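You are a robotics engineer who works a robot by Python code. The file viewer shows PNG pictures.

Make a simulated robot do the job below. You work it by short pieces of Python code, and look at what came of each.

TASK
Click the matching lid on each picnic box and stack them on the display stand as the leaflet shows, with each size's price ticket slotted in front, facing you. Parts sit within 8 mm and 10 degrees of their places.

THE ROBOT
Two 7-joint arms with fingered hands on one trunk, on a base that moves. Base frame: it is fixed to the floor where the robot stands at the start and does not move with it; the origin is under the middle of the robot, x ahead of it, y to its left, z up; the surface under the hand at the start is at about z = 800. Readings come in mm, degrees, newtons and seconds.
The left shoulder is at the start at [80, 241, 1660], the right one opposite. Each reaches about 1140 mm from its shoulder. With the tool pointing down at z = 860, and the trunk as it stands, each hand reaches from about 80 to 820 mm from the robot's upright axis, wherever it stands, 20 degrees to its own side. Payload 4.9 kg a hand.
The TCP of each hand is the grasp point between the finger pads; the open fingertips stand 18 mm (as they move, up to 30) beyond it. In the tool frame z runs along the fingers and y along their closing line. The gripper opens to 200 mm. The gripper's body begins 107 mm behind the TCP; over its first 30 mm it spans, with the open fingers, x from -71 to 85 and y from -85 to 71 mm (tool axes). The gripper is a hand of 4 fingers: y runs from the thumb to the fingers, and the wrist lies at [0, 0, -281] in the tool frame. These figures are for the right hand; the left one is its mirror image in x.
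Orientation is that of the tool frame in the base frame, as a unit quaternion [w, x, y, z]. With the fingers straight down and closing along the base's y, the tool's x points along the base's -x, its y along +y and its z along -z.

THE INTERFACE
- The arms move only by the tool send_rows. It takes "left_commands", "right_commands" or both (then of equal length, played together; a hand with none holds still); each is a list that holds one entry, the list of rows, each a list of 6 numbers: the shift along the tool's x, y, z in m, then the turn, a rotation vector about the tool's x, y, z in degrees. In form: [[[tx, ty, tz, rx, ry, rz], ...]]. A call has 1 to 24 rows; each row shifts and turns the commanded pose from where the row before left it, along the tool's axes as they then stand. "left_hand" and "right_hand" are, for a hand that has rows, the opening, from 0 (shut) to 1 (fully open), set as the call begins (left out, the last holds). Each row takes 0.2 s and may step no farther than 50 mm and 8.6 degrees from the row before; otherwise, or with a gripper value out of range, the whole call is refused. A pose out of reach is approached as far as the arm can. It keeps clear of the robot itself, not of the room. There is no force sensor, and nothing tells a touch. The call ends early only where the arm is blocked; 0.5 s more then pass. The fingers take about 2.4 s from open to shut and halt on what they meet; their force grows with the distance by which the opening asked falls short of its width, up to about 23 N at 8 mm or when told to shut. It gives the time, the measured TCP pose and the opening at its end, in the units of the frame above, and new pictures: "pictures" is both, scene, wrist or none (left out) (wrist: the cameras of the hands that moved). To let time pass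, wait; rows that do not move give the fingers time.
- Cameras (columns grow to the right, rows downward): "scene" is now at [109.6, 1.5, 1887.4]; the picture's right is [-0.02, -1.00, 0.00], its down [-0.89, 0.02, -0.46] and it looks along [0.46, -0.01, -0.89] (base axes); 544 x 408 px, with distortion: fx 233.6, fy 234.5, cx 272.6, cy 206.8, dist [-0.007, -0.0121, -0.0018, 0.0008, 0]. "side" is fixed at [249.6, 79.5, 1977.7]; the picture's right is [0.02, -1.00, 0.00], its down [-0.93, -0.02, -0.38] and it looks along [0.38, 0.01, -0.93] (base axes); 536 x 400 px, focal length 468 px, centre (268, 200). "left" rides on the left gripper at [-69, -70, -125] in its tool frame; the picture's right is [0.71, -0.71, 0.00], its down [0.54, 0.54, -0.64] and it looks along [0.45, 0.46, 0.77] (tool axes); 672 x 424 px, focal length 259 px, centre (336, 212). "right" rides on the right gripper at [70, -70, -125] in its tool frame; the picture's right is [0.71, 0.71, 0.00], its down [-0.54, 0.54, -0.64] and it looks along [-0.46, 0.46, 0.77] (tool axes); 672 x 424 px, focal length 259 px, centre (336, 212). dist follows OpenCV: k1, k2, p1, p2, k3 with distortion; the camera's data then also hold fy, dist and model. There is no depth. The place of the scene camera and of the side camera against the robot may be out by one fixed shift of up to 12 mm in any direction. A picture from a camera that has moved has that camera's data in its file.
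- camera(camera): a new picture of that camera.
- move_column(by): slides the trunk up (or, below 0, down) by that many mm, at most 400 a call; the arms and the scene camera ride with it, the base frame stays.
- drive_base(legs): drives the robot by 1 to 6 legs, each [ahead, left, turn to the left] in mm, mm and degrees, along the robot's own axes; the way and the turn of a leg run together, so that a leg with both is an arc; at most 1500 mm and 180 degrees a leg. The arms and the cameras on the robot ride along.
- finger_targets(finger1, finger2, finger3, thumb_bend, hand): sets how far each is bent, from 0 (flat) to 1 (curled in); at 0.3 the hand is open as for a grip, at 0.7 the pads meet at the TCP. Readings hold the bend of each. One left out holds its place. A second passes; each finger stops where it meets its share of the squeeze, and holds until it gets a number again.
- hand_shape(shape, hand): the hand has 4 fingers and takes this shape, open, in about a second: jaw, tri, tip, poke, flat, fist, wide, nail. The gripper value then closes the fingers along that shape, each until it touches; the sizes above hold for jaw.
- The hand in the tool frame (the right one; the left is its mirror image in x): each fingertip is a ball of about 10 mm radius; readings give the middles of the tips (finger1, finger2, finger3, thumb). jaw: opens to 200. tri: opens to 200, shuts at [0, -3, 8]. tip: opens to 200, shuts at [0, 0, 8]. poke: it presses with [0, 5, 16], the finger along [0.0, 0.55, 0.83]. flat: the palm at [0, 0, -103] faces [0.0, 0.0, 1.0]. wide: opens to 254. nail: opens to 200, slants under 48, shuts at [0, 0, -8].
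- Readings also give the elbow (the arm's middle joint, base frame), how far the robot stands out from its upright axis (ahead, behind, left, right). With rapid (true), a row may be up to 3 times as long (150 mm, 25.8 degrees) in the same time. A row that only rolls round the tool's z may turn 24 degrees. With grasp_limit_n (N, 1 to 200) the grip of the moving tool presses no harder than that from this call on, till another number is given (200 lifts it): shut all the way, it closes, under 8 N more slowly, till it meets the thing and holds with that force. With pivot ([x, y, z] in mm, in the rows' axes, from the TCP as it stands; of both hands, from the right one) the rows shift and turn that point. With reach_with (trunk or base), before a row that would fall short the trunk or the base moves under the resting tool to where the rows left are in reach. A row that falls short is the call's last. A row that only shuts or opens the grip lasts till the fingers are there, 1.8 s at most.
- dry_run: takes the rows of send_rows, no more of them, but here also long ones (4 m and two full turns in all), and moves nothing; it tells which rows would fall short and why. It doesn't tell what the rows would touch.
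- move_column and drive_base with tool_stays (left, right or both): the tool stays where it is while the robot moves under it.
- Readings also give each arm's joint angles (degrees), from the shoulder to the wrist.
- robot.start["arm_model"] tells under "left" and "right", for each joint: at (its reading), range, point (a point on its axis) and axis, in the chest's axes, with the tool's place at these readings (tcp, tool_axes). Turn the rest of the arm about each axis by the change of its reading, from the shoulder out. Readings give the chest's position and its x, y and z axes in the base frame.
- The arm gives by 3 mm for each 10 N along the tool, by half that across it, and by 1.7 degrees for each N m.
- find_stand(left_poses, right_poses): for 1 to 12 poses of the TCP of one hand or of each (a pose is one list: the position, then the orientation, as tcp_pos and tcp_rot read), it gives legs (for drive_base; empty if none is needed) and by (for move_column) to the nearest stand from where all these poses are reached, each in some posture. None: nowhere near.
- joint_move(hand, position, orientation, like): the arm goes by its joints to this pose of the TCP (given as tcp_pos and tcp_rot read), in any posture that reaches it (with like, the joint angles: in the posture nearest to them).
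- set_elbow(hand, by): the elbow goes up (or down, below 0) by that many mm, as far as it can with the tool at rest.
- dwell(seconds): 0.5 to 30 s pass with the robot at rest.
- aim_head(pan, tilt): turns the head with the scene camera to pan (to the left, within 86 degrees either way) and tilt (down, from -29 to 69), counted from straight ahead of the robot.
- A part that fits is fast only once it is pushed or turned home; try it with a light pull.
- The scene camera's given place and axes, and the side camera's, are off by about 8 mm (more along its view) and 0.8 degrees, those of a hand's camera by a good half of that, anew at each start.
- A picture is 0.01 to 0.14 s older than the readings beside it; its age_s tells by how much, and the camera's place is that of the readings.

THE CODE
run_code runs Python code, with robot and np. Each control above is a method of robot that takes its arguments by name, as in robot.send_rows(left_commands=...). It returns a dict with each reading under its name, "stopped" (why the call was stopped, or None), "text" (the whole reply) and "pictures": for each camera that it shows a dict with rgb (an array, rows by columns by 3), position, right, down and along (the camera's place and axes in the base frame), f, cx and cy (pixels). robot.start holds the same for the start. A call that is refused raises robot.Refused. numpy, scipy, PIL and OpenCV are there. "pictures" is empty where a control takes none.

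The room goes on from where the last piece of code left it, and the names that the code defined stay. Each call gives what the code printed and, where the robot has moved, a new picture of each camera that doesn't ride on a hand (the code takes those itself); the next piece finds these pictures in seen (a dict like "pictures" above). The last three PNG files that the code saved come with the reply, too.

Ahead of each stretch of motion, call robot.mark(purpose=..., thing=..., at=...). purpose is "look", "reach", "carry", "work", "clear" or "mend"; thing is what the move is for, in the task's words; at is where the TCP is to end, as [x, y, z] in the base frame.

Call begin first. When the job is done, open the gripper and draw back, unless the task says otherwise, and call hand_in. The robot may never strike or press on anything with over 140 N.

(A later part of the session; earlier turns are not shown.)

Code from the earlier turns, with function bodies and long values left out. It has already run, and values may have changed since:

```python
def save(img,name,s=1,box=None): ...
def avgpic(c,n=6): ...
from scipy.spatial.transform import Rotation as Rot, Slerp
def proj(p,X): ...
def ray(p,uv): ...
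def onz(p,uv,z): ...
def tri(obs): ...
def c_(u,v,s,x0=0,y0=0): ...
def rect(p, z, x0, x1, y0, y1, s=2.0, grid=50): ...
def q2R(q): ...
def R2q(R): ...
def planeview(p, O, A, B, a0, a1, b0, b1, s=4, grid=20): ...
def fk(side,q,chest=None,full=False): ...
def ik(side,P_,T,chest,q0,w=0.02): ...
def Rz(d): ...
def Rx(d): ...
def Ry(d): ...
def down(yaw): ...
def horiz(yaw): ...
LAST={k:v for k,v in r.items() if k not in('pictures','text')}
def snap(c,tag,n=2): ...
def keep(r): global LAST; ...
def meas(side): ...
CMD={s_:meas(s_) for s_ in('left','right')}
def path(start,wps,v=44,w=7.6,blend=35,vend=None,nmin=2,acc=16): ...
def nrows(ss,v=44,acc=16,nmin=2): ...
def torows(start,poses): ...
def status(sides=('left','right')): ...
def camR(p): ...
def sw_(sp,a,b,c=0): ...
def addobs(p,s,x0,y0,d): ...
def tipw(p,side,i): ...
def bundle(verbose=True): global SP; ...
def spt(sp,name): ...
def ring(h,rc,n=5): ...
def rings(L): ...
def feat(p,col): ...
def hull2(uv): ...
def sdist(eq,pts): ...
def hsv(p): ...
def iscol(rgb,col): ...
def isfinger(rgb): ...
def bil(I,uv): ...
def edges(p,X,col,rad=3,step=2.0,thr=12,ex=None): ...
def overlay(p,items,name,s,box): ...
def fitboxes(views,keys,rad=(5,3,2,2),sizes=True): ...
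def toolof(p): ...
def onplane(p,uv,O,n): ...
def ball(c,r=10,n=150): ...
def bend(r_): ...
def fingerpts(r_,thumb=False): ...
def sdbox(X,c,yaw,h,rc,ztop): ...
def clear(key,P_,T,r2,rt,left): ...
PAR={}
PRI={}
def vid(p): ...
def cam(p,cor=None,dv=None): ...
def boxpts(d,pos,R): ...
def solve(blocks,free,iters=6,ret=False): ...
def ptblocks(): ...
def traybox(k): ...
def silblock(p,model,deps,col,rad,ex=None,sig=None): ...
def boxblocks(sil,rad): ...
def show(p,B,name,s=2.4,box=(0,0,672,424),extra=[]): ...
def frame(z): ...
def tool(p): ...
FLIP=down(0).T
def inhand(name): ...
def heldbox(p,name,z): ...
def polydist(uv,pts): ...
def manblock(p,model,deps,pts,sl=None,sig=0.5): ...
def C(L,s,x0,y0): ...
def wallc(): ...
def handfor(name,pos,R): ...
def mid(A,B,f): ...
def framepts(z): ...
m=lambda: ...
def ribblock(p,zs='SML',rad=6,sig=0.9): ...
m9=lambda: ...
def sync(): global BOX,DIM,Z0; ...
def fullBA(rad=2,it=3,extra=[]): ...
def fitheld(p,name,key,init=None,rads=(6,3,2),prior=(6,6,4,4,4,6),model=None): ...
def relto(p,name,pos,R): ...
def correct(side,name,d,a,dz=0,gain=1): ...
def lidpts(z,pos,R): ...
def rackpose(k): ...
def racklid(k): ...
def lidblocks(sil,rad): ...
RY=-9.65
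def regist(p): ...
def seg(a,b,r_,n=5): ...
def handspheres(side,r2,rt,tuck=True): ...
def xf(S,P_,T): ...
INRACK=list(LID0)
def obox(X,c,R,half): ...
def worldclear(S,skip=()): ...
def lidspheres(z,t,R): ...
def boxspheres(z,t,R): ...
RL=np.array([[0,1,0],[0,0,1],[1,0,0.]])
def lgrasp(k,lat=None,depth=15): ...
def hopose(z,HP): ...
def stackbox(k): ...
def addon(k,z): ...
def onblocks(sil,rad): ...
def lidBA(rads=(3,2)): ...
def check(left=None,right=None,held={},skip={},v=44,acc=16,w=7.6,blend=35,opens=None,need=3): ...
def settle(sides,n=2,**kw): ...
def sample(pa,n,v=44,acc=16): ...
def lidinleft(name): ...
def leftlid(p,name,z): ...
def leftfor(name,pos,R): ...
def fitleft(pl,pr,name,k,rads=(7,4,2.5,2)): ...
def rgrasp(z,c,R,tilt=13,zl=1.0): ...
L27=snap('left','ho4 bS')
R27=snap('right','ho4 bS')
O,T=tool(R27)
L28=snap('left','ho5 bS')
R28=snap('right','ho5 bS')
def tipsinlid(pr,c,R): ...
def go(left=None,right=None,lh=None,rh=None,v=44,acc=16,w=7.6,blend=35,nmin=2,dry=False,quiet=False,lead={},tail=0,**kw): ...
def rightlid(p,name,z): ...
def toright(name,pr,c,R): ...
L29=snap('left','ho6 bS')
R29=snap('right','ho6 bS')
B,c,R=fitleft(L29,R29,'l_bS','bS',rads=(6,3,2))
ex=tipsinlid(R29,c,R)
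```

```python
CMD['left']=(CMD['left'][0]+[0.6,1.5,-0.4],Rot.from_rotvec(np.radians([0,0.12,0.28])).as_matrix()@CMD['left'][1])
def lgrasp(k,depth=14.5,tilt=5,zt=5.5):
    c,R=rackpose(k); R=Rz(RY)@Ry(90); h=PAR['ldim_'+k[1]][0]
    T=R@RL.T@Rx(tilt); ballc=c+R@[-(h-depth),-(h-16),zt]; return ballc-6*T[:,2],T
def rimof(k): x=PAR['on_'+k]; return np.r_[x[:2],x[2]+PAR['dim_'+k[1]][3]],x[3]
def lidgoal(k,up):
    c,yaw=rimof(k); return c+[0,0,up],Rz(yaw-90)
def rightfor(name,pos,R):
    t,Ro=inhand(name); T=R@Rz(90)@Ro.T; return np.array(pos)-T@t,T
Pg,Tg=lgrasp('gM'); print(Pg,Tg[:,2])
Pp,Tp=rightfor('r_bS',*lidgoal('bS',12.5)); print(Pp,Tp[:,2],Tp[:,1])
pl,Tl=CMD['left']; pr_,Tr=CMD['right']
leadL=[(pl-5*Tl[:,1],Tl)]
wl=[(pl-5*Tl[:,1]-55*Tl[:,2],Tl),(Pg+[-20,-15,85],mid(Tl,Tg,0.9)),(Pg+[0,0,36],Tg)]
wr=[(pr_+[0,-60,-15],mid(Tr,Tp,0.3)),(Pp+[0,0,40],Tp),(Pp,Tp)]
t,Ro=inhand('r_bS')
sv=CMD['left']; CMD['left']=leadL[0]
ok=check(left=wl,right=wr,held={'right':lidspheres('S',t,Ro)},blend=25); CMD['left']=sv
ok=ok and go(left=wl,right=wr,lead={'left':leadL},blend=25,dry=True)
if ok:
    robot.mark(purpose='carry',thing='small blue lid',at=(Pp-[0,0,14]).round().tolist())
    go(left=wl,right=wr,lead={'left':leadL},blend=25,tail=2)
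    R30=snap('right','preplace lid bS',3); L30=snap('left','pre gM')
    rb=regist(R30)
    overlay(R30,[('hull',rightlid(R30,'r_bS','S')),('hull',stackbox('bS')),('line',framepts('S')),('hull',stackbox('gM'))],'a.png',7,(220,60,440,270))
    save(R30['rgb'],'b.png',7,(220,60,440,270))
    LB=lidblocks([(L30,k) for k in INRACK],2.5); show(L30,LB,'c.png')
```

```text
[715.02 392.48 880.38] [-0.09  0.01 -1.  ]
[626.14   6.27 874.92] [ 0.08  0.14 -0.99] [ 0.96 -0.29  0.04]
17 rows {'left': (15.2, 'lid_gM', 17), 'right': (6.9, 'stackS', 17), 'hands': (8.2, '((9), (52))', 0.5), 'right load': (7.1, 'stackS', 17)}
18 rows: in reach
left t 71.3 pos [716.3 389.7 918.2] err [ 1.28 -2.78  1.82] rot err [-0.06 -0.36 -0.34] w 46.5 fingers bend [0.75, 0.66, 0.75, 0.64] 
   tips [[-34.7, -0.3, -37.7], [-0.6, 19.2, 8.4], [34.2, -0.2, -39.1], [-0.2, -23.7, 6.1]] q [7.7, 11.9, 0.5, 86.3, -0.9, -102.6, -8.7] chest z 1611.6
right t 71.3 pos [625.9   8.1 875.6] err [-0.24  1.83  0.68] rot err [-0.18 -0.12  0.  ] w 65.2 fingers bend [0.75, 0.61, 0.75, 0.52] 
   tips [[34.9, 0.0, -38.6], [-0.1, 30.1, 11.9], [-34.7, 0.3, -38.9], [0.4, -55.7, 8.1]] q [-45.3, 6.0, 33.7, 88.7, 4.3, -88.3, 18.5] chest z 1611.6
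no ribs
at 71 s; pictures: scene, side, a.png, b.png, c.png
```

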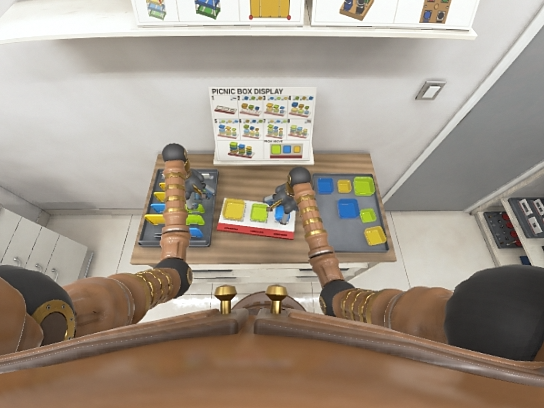

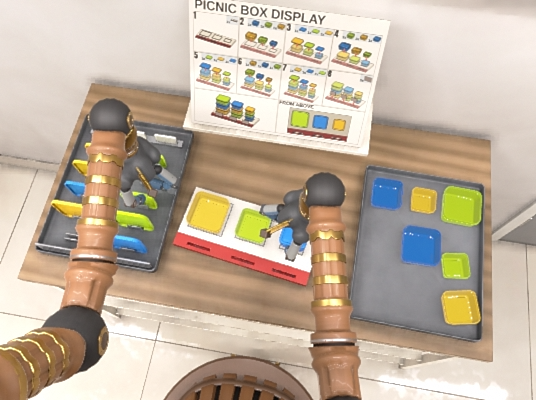

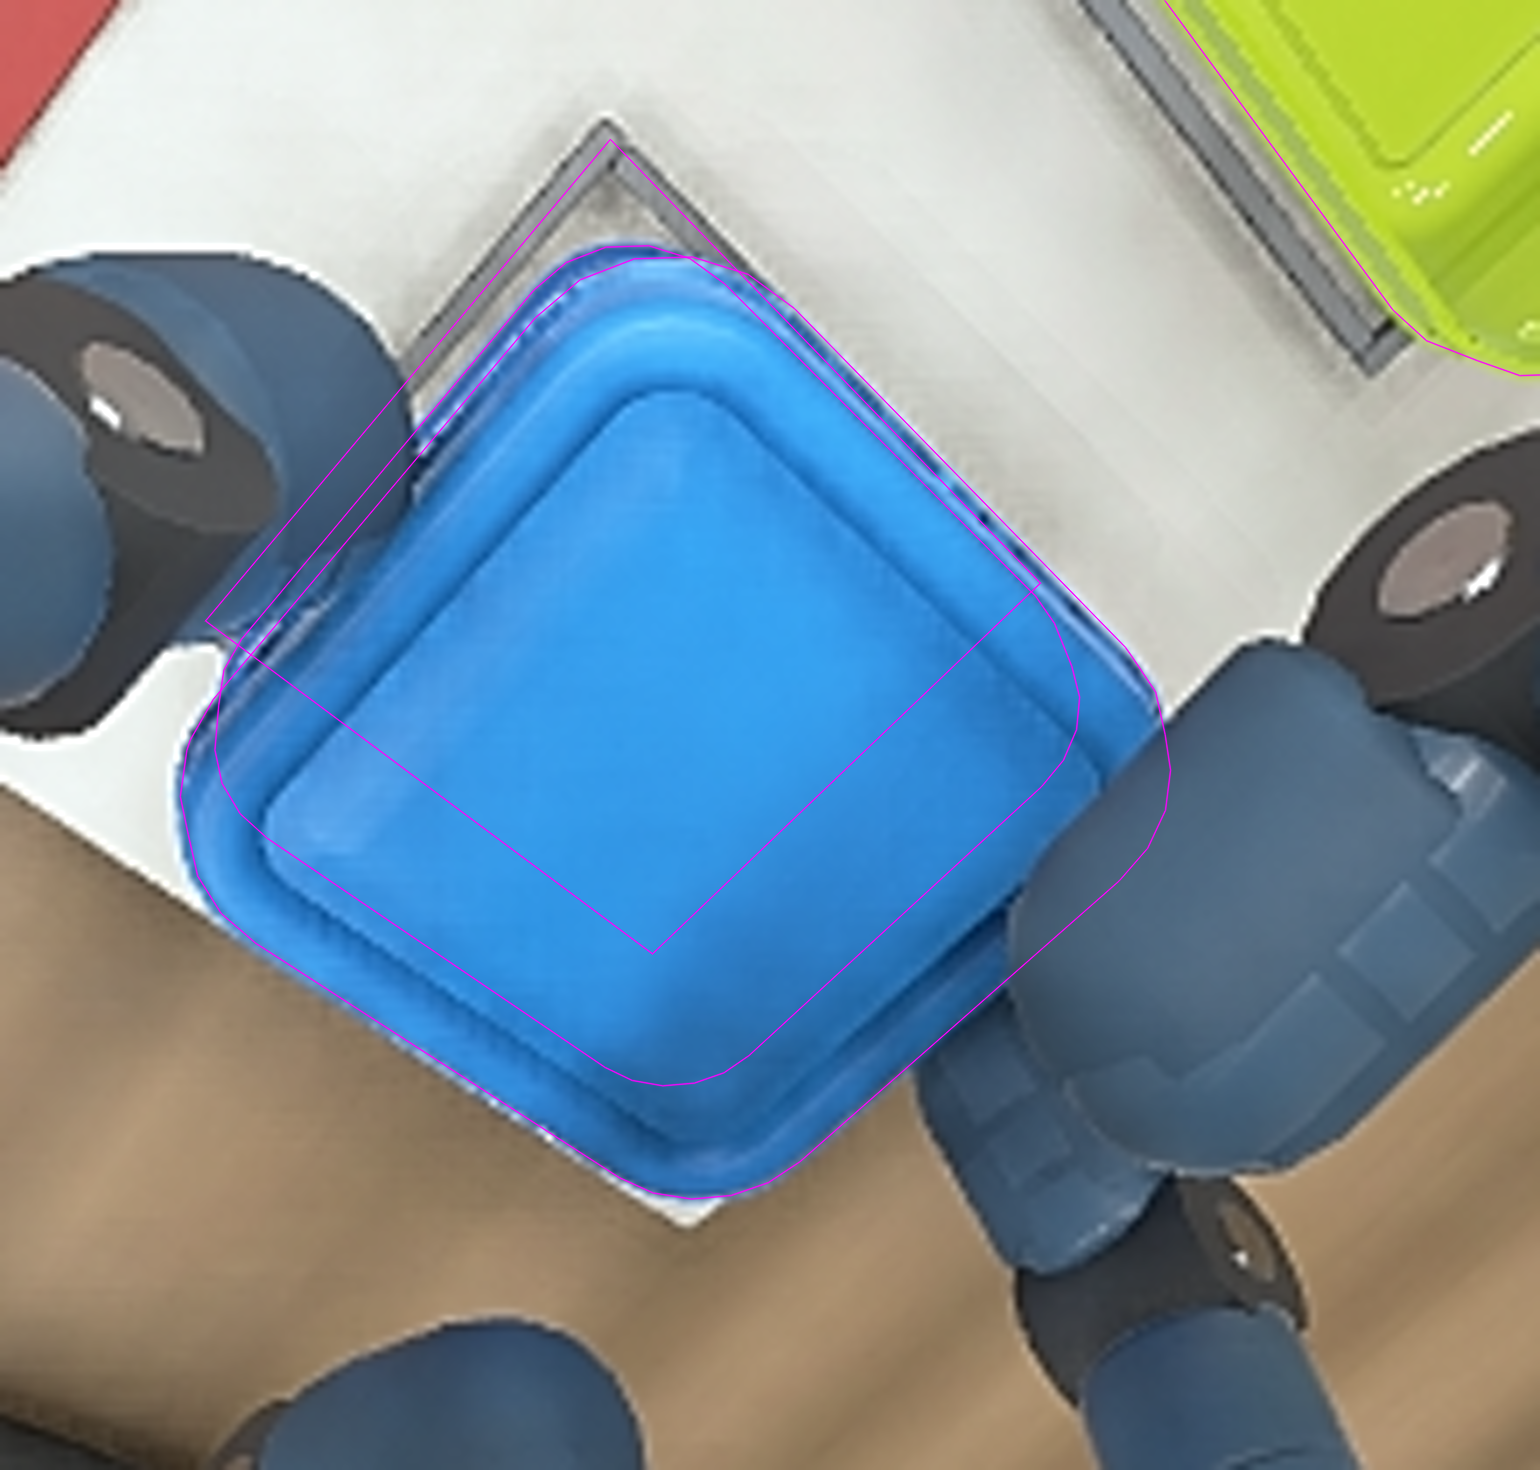

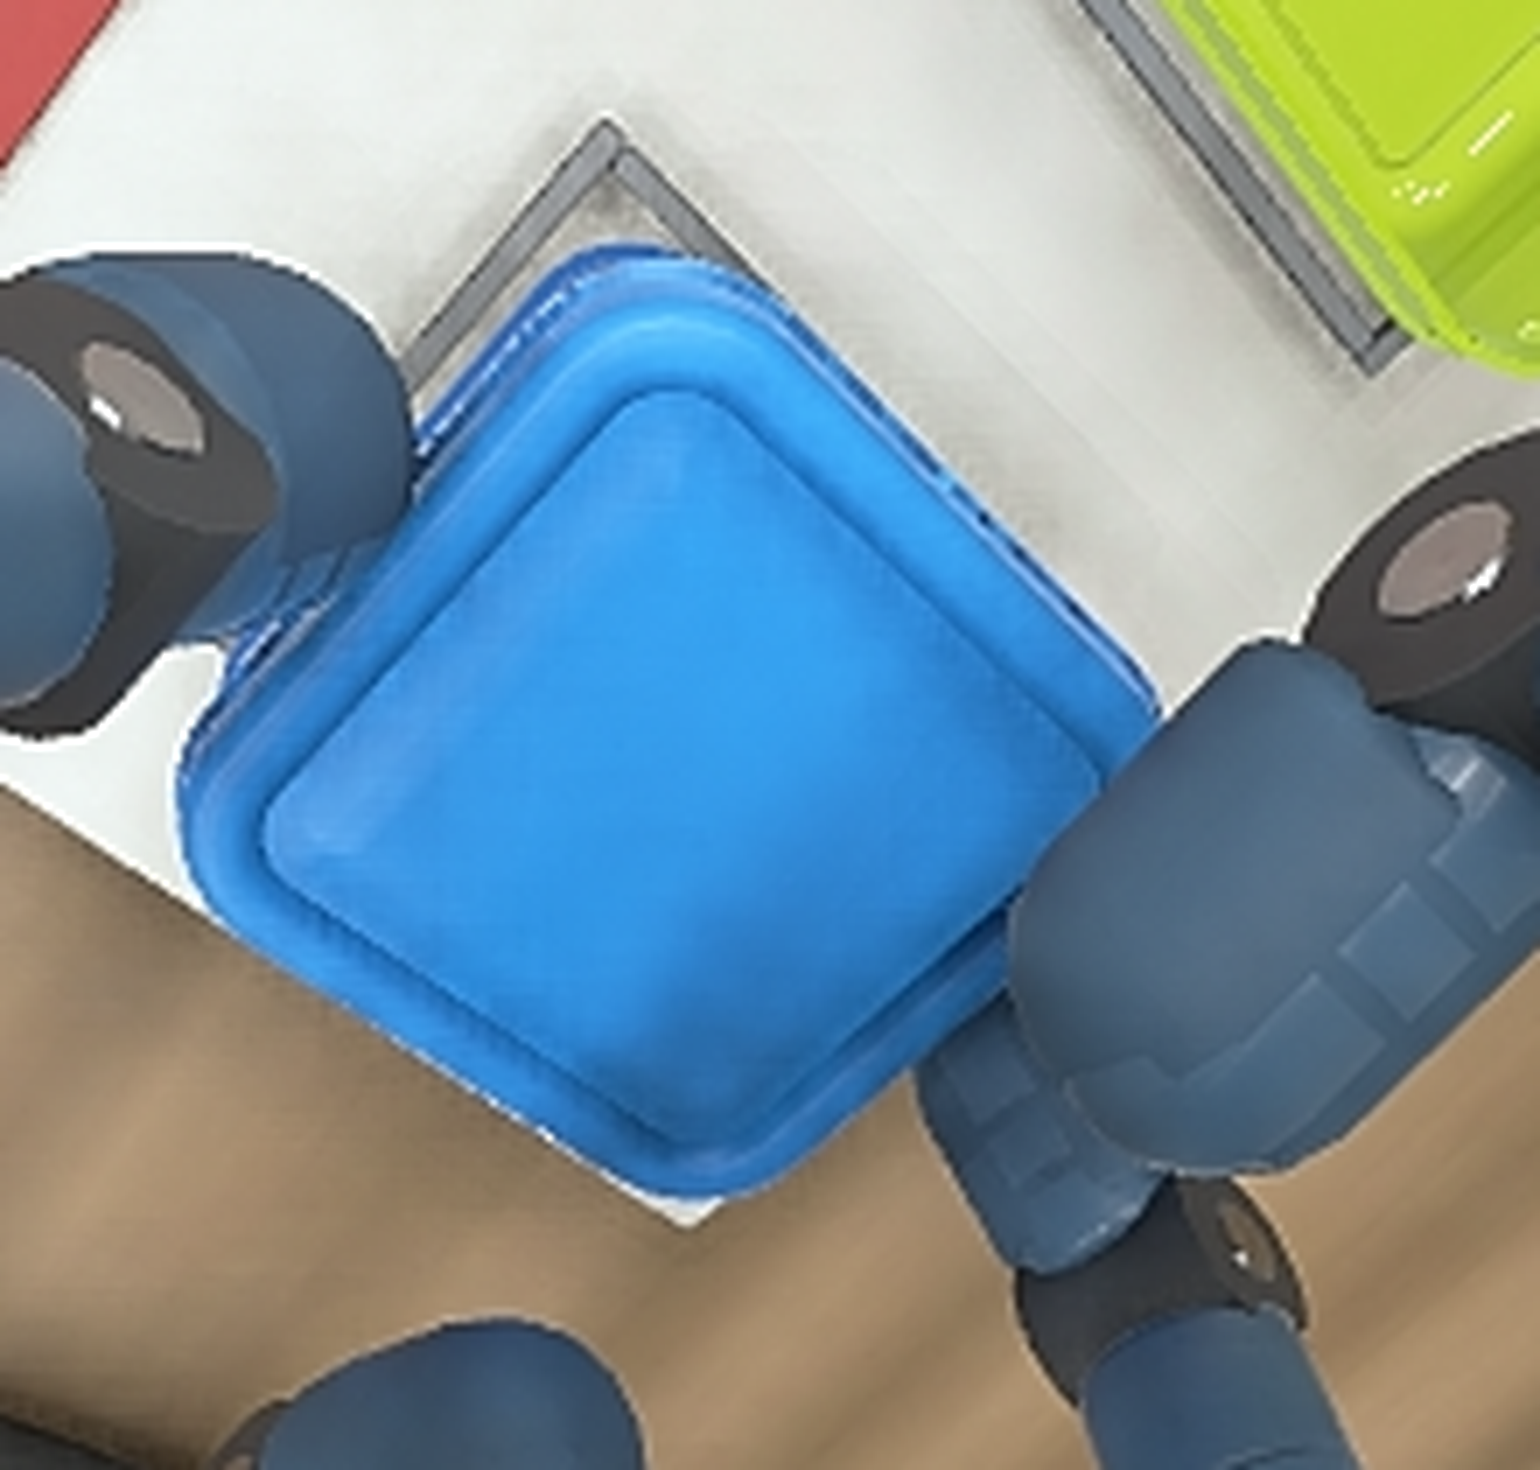

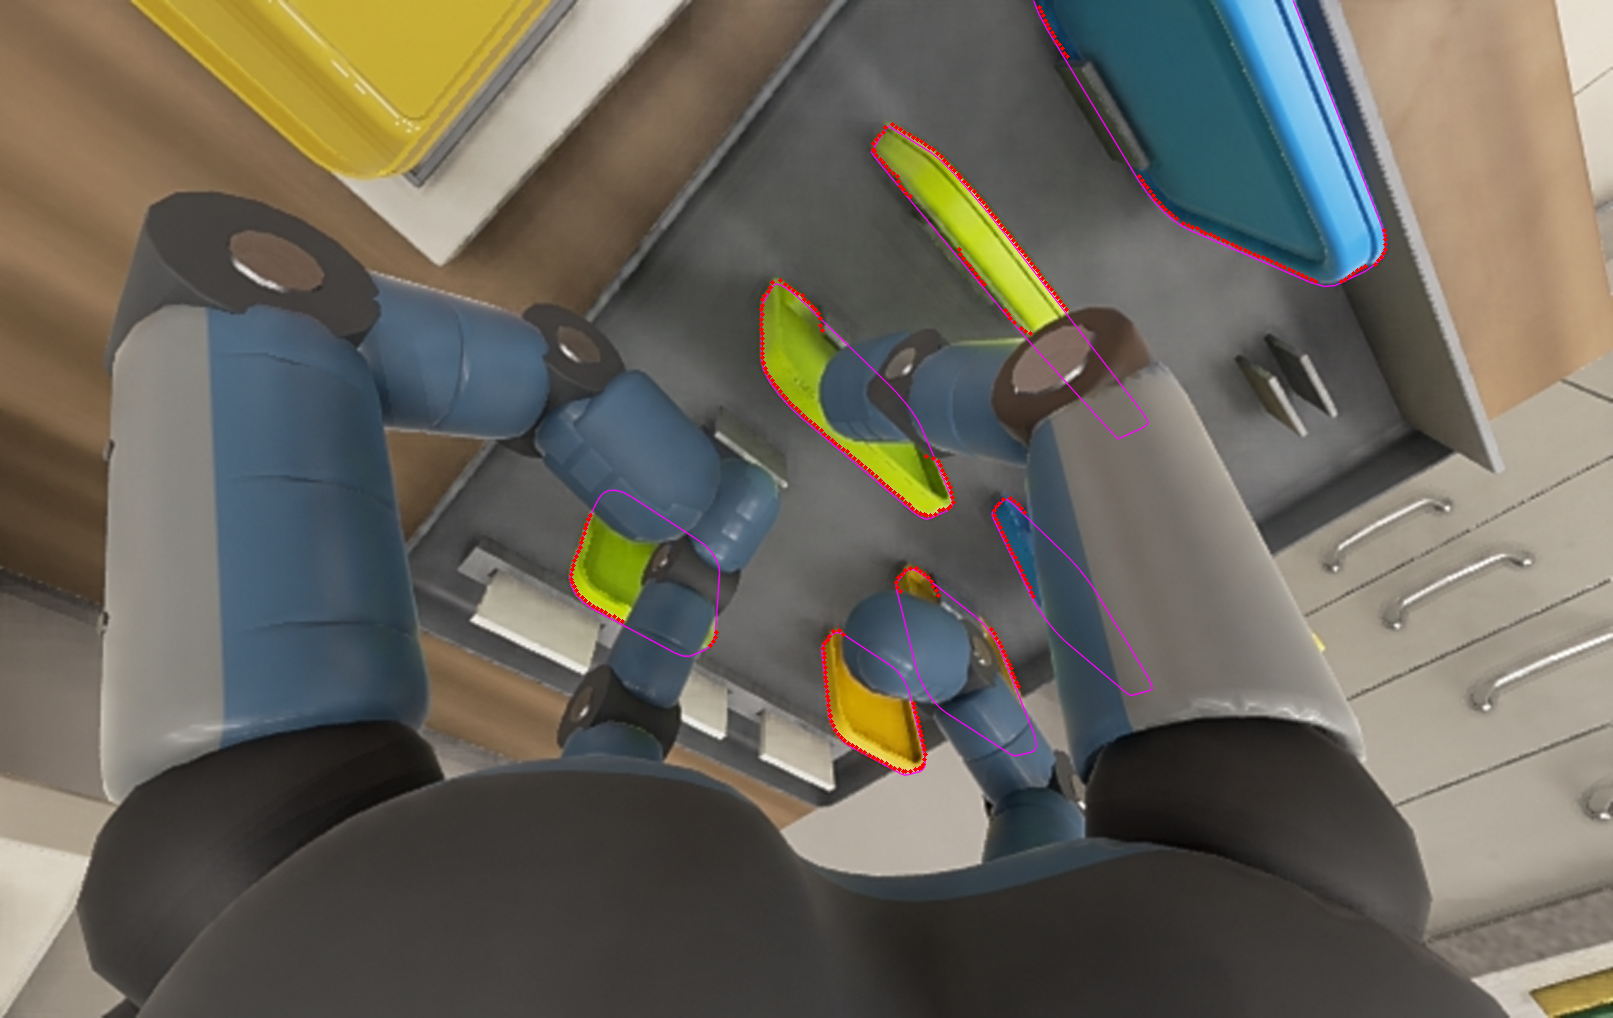

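```python
PLACED=['bS','gM','yL']
def regist2(p,keys,extra=[],skipblue=None):
    for rad in(3,2):
        B=[b for b in[ribblock(p,rad=rad-0.5)]+onblocks([(p,k) for k in keys],rad) if b]+extra
        sd=solve(B,[vid(p)],4)
    print('dv',PAR[vid(p)],'+-',sd[vid(p)],[len(b[0].e) for b in B]); return B
def lidoff(p,name,k):
    O,T=tool(p); t,Ro=inhand(name); c,R=lidgoal(k,0); d=O+T@t-c; a=np.degrees(Rot.from_matrix(T@Ro@Rz(-90)@R.T).as_rotvec())
    print('lid - rim',d,a,'tool-cmd',O-CMD['right'][0]); return d,a
ex=[manblock(R30,lambda:stackbox('bS'),[],C([(430,430),(480,365),(530,295),(570,258),(620,242),(660,246),(235,645)],7,220,60))]
B=regist2(R30,['gM'],ex)
bh=fitheld(R30,'r_bS','bS',rads=(2,1.5),prior=(1,1,1,1,1,1),model=lambda:rightlid(R30,'r_bS','S'))
d,a=lidoff(R30,'r_bS','bS')
show(R30,B+[bh],'a.png',3,(160,0,660,300),[('line',framepts('S')),('line',framepts('M'))])
```

```text
dv [-0.04  0.2   1.03  0.01 -0.01 -0.03] +- [0.23 0.22 0.3  0.07 0.07 0.06] [14, 154, 7]
r_bS [ -1.27 -13.39  13.11   2.47  -8.78  -0.22] +- [0.12 0.16 0.35 0.52 0.71 0.32] n 123 med res 0.12
lid - rim [ 1.31  0.86 13.31] [ 0.14 -0.06  0.19] tool-cmd [1.62 1.14 1.28]
at 71 s; pictures: a.png
```

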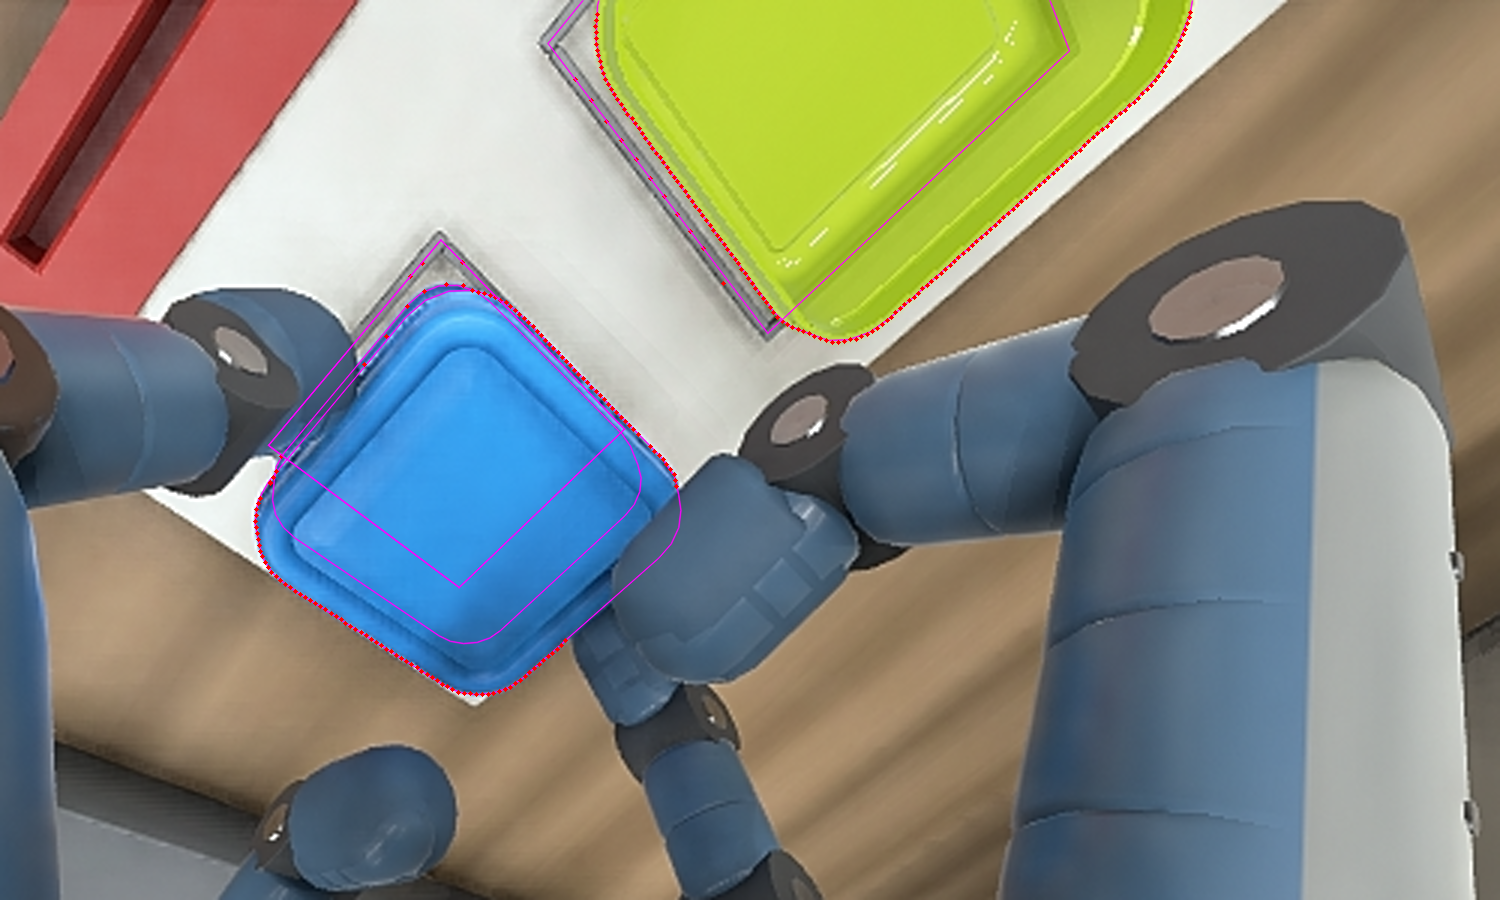

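```python
robot.mark(purpose='work',thing='small blue lid',at=(CMD['right'][0]-[0,0,16]).round().tolist())
p0,T0=CMD['right']
go(right=[(p0+[-0.9,-0.6,-10],T0)],acc=5)
R31=snap('right','touch lid bS',3)
B=regist2(R31,['gM'])
bh=fitheld(R31,'r_bS','bS',rads=(2,1.5),prior=(1,1,1,1,1,1),model=lambda:rightlid(R31,'r_bS','S'))
d,a=lidoff(R31,'r_bS','bS')
overlay(R31,[('hull',stackbox('bS'))],'a.png',7,(220,60,440,270))
```

```text
right t 72.8 pos [626.    5.6 866.3] err [ 0.76 -0.07  1.38] rot err [-0.09 -0.05  0.01] w 64.8 fingers bend [0.75, 0.61, 0.75, 0.51] 
   tips [[34.9, 0.0, -38.6], [-0.1, 30.1, 11.9], [-34.7, 0.3, -38.9], [0.4, -55.7, 8.1]] q [-45.0, 6.0, 33.6, 87.4, 4.4, -87.1, 18.3] chest z 1611.6
dv [ 0.47 -1.14 -0.04 -0.04 -0.03 -0.02] +- [0.27 0.21 0.35 0.07 0.07 0.07] [13, 161]
r_bS [  0.31 -14.09  11.89   3.36  -8.98   0.13] +- [0.11 0.1  0.32 0.41 0.65 0.21] n 151 med res 0.11
lid - rim [ 0.5  -0.42  4.07] [ 0.13  1.02 -0.11] tool-cmd [ 2.08 -1.05  0.59]
at 73 s; pictures: scene, side, a.png
```

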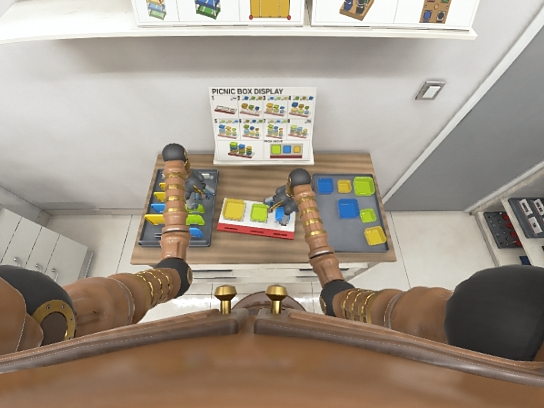

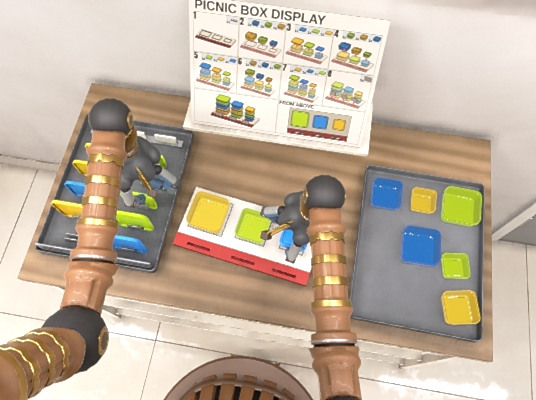

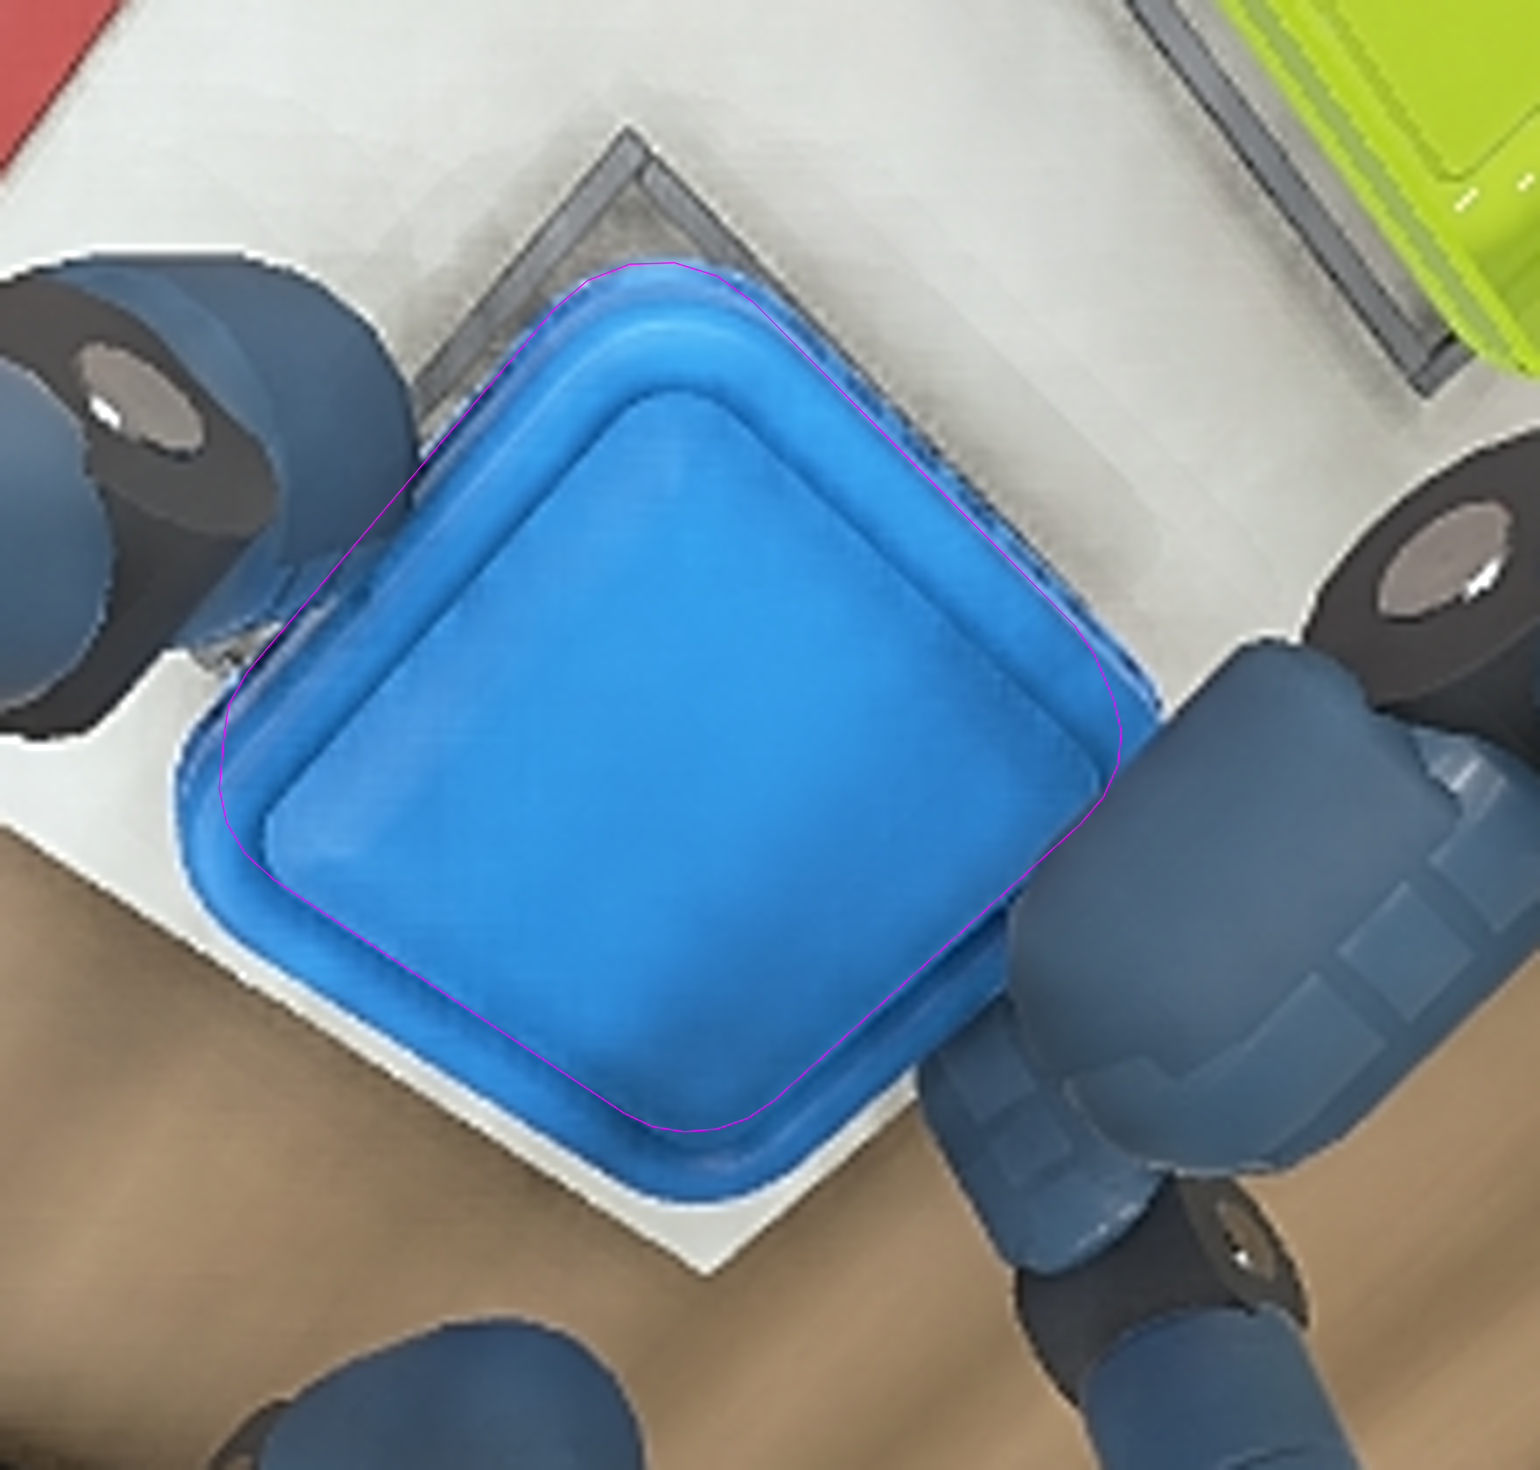

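```python
def onlid(k): x=PAR['ol_'+k]; return lidpts(k[1],x[:3],Rot.from_rotvec(np.radians([x[4],x[5],0])).as_matrix()@Rz(x[3]))
def fitonlid(p,k,z0,sxy=0.6):
    c,yaw=rimof(k); PAR['ol_'+k]=np.r_[c+[0,0,z0],yaw,0,0]; PRI['ol_'+k]=(PAR['ol_'+k].copy(),np.array([sxy,sxy,6,2,2,2]))
    for rad in(5,3,2):
        b=silblock(p,lambda:onlid(k),['ol_'+k],k[0],rad); solve([b],['ol_'+k],6)
    print('lid on box',k,PAR['ol_'+k]-np.r_[c,yaw,0,0],len(b[0].e),np.median(np.abs(b[0]())).round(2)); return b
fitonlid(R31,'bS',4)
ims=[R31['rgb'][60:270,220:440]]
for dz in(-5,-4):
    p0,T0=CMD['right']; go(right=[(p0+[0,0,dz],T0)],acc=3)
    p=snap('right','press bS',2); B=regist2(p,['gM']); fitonlid(p,'bS',0); print('tool-cmd',tool(p)[0]-CMD['right'][0]); ims.append(p['rgb'][60:270,220:440])
R32=p
save(np.hstack(ims),'a.png',2.6)
```

```text
lid on box bS [ 0.43 -0.34  4.46 -0.12  0.67  1.01] 151 0.16
right t 73.7 pos [626.5   6.6 860.7] err [1.26 0.93 0.78] rot err [-0.09 -0.05  0.01] w 64.7 fingers bend [0.75, 0.61, 0.75, 0.51] 
   tips [[34.9, 0.0, -38.6], [-0.1, 30.1, 11.9], [-34.7, 0.3, -38.9], [0.4, -55.7, 8.1]] q [-44.9, 6.0, 33.6, 86.5, 4.4, -86.3, 18.2] chest z 1611.6
dv [ 0.45  0.23  0.36  0.03 -0.04  0.  ] +- [0.27 0.2  0.35 0.07 0.07 0.07] [14, 165]
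lid on box bS [ 0.74 -0.22 -0.56  0.14  0.35  0.74] 152 0.02
tool-cmd [2.55 0.62 0.  ]
right t 74.3 pos [626.6   6.1 858. ] err [1.36 0.43 2.08] rot err [-0.14 -0.37 -0.01] w 65.2 fingers bend [0.75, 0.61, 0.75, 0.51] 
   tips [[34.9, 0.0, -38.6], [0.3, 29.0, 12.0], [-34.7, 0.3, -38.9], [0.4, -55.7, 8.1]] q [-44.8, 6.0, 33.6, 86.2, 4.4, -85.8, 18.0] chest z 1610.6
dv [ 0.93 -0.47 -0.21 -0.02 -0.04 -0.01] +- [0.27 0.2  0.35 0.07 0.07 0.07] [13, 167]
lid on box bS [ 0.57 -0.28 -0.61  0.29  0.5   0.2 ] 151 0.04
tool-cmd [ 3.25 -0.57  1.4 ]
at 75 s; pictures: scene, side, a.png
```

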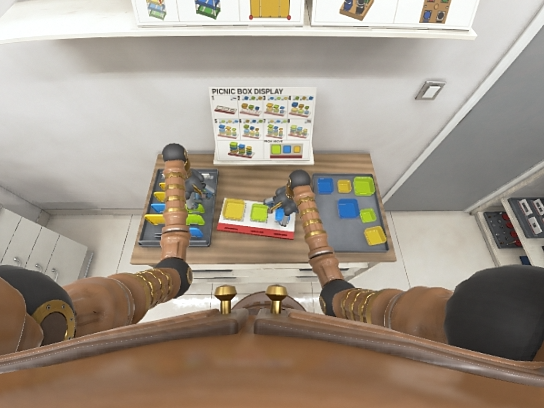

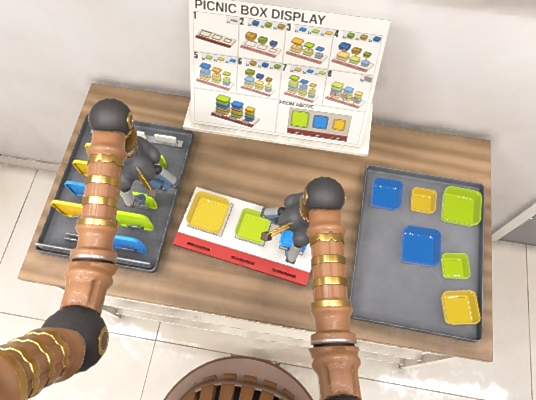

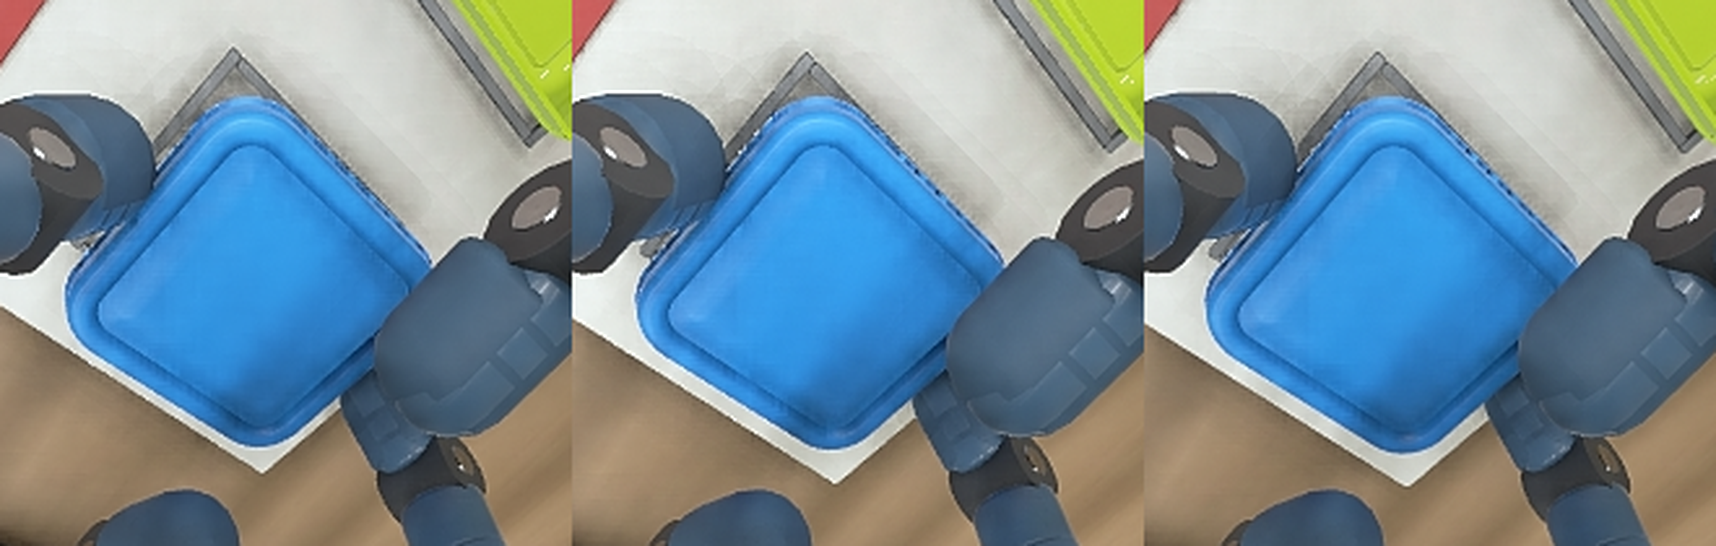

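```python
save(R32['rgb'],'a.png',2)
save(seen['side']['rgb'],'b.png',2)
save(L30['rgb'],'c.png',2)
```

```text
at 75 s; pictures: a.png, b.png, c.png
```

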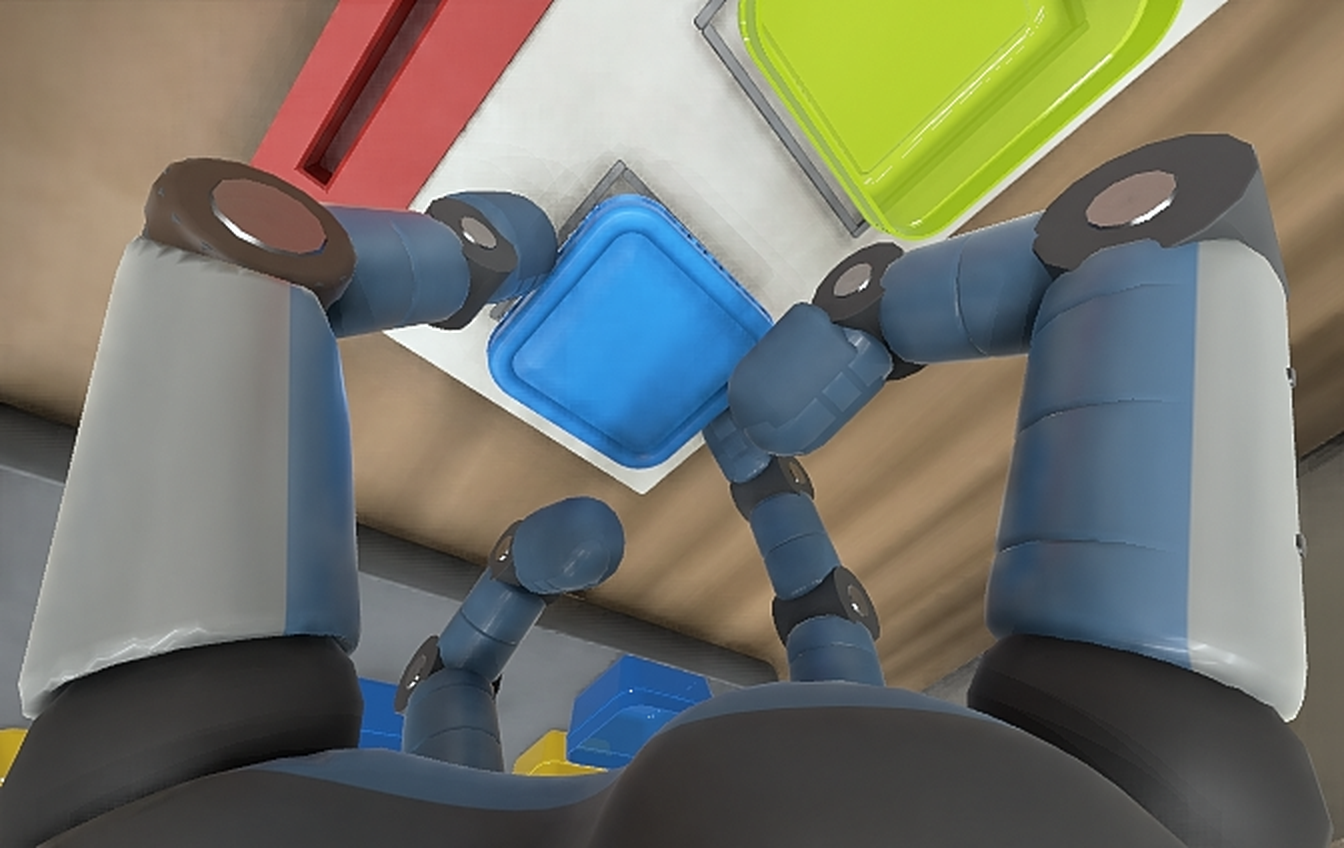

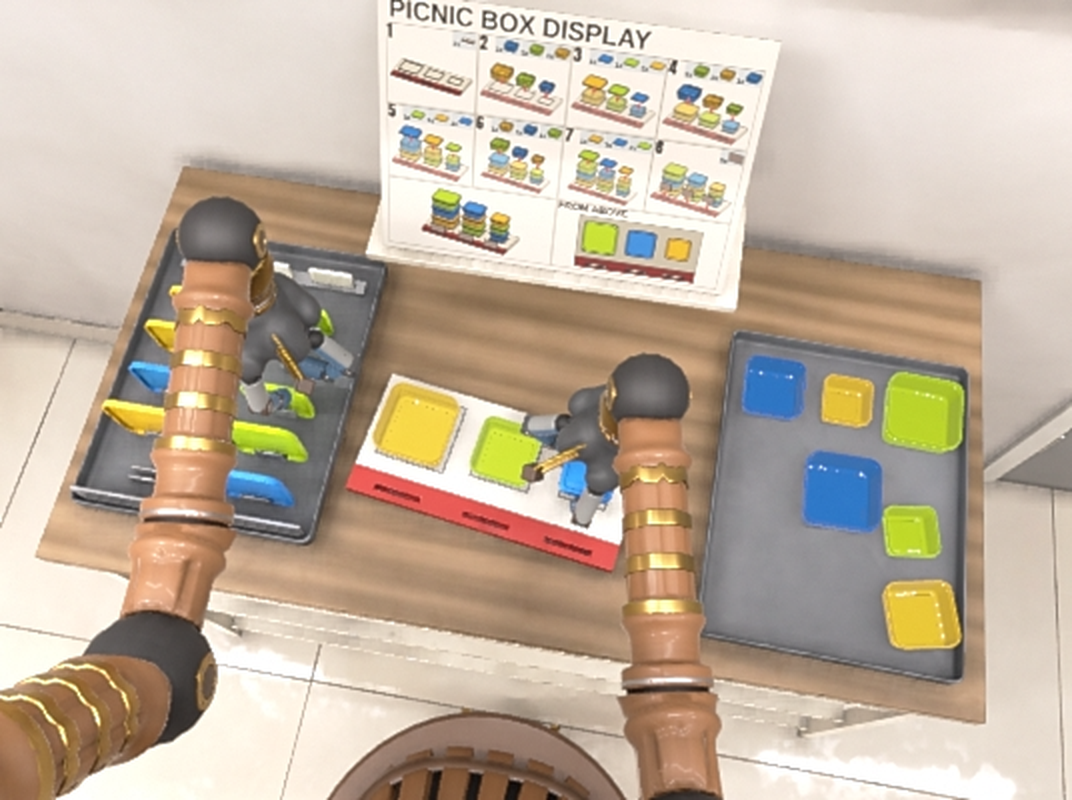

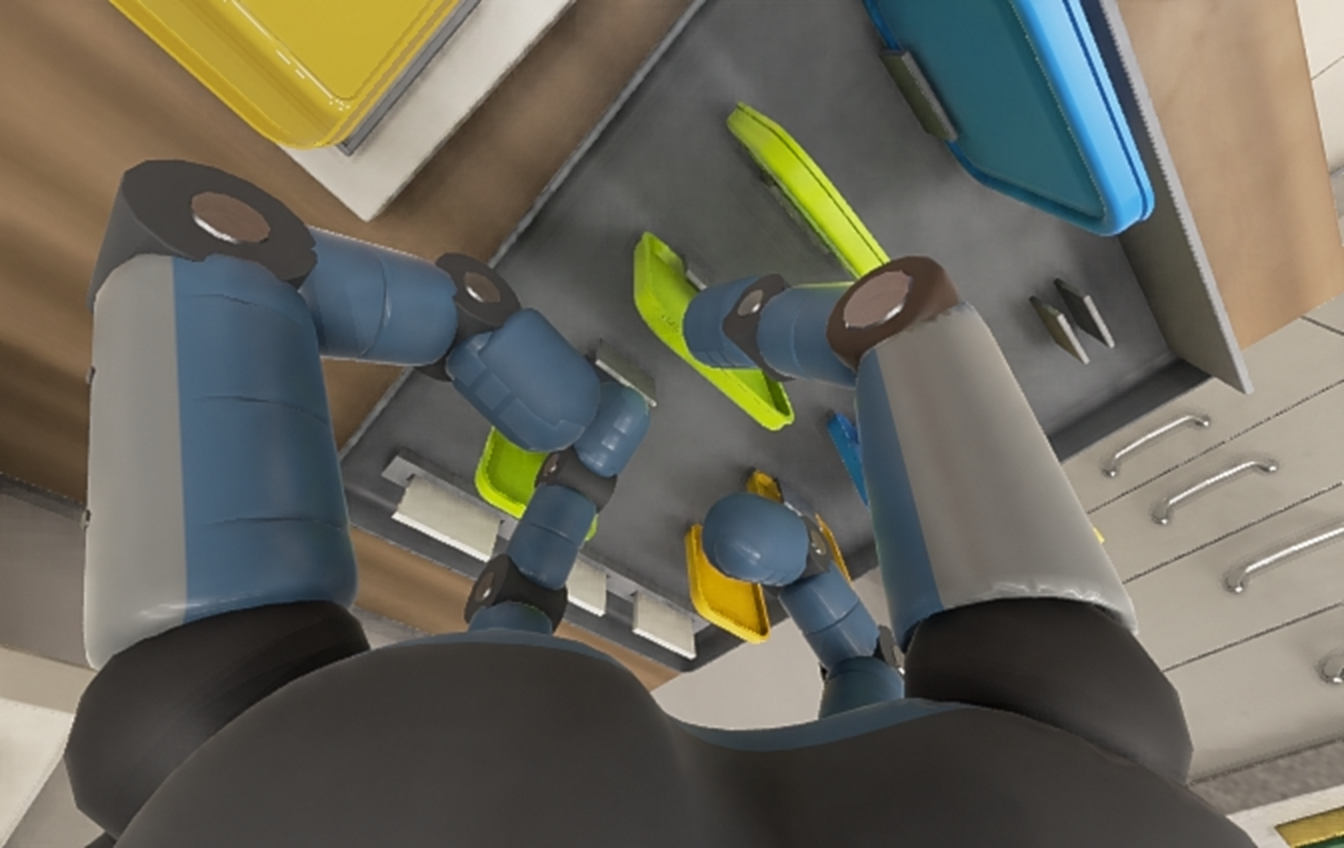

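```python
p0,T0=CMD['right']
robot.mark(purpose='work',thing='blue small lid',at=[float(x) for x in p0+[0,0,-3]])
go(right=[(p0+[0,0,-3],T0)],tail=1)
R33=snap('right','press2')
B=regist2(R33,['gM'])
b=fitonlid(R33,'bS',-0.6)
print('tool-cmd',meas('right')[0]-CMD['right'][0])
show(R33,B+[b],'a.png',4,(200,50,450,270))
```

```text
right t 75.7 pos [625.4   6.3 854.5] err [0.16 0.63 1.58] rot err [-0.04 -0.3  -0.09] w 64.5 fingers bend [0.75, 0.61, 0.75, 0.51] 
   tips [[34.9, 0.0, -38.6], [0.3, 29.0, 12.0], [-34.7, 0.3, -38.9], [0.0, -54.5, 7.5]] q [-44.8, 6.1, 33.5, 85.8, 4.4, -85.5, 18.1] chest z 1610.6
dv [ 0.94 -0.96 -0.3  -0.04 -0.03 -0.02] +- [0.26 0.2  0.34 0.07 0.07 0.07] [11, 170]
lid on box bS [ 0.49 -0.03 -0.81  0.26  0.2   0.22] 153 0.2
tool-cmd [0.16 0.63 1.58]
at 77 s; pictures: scene, side, a.png
```

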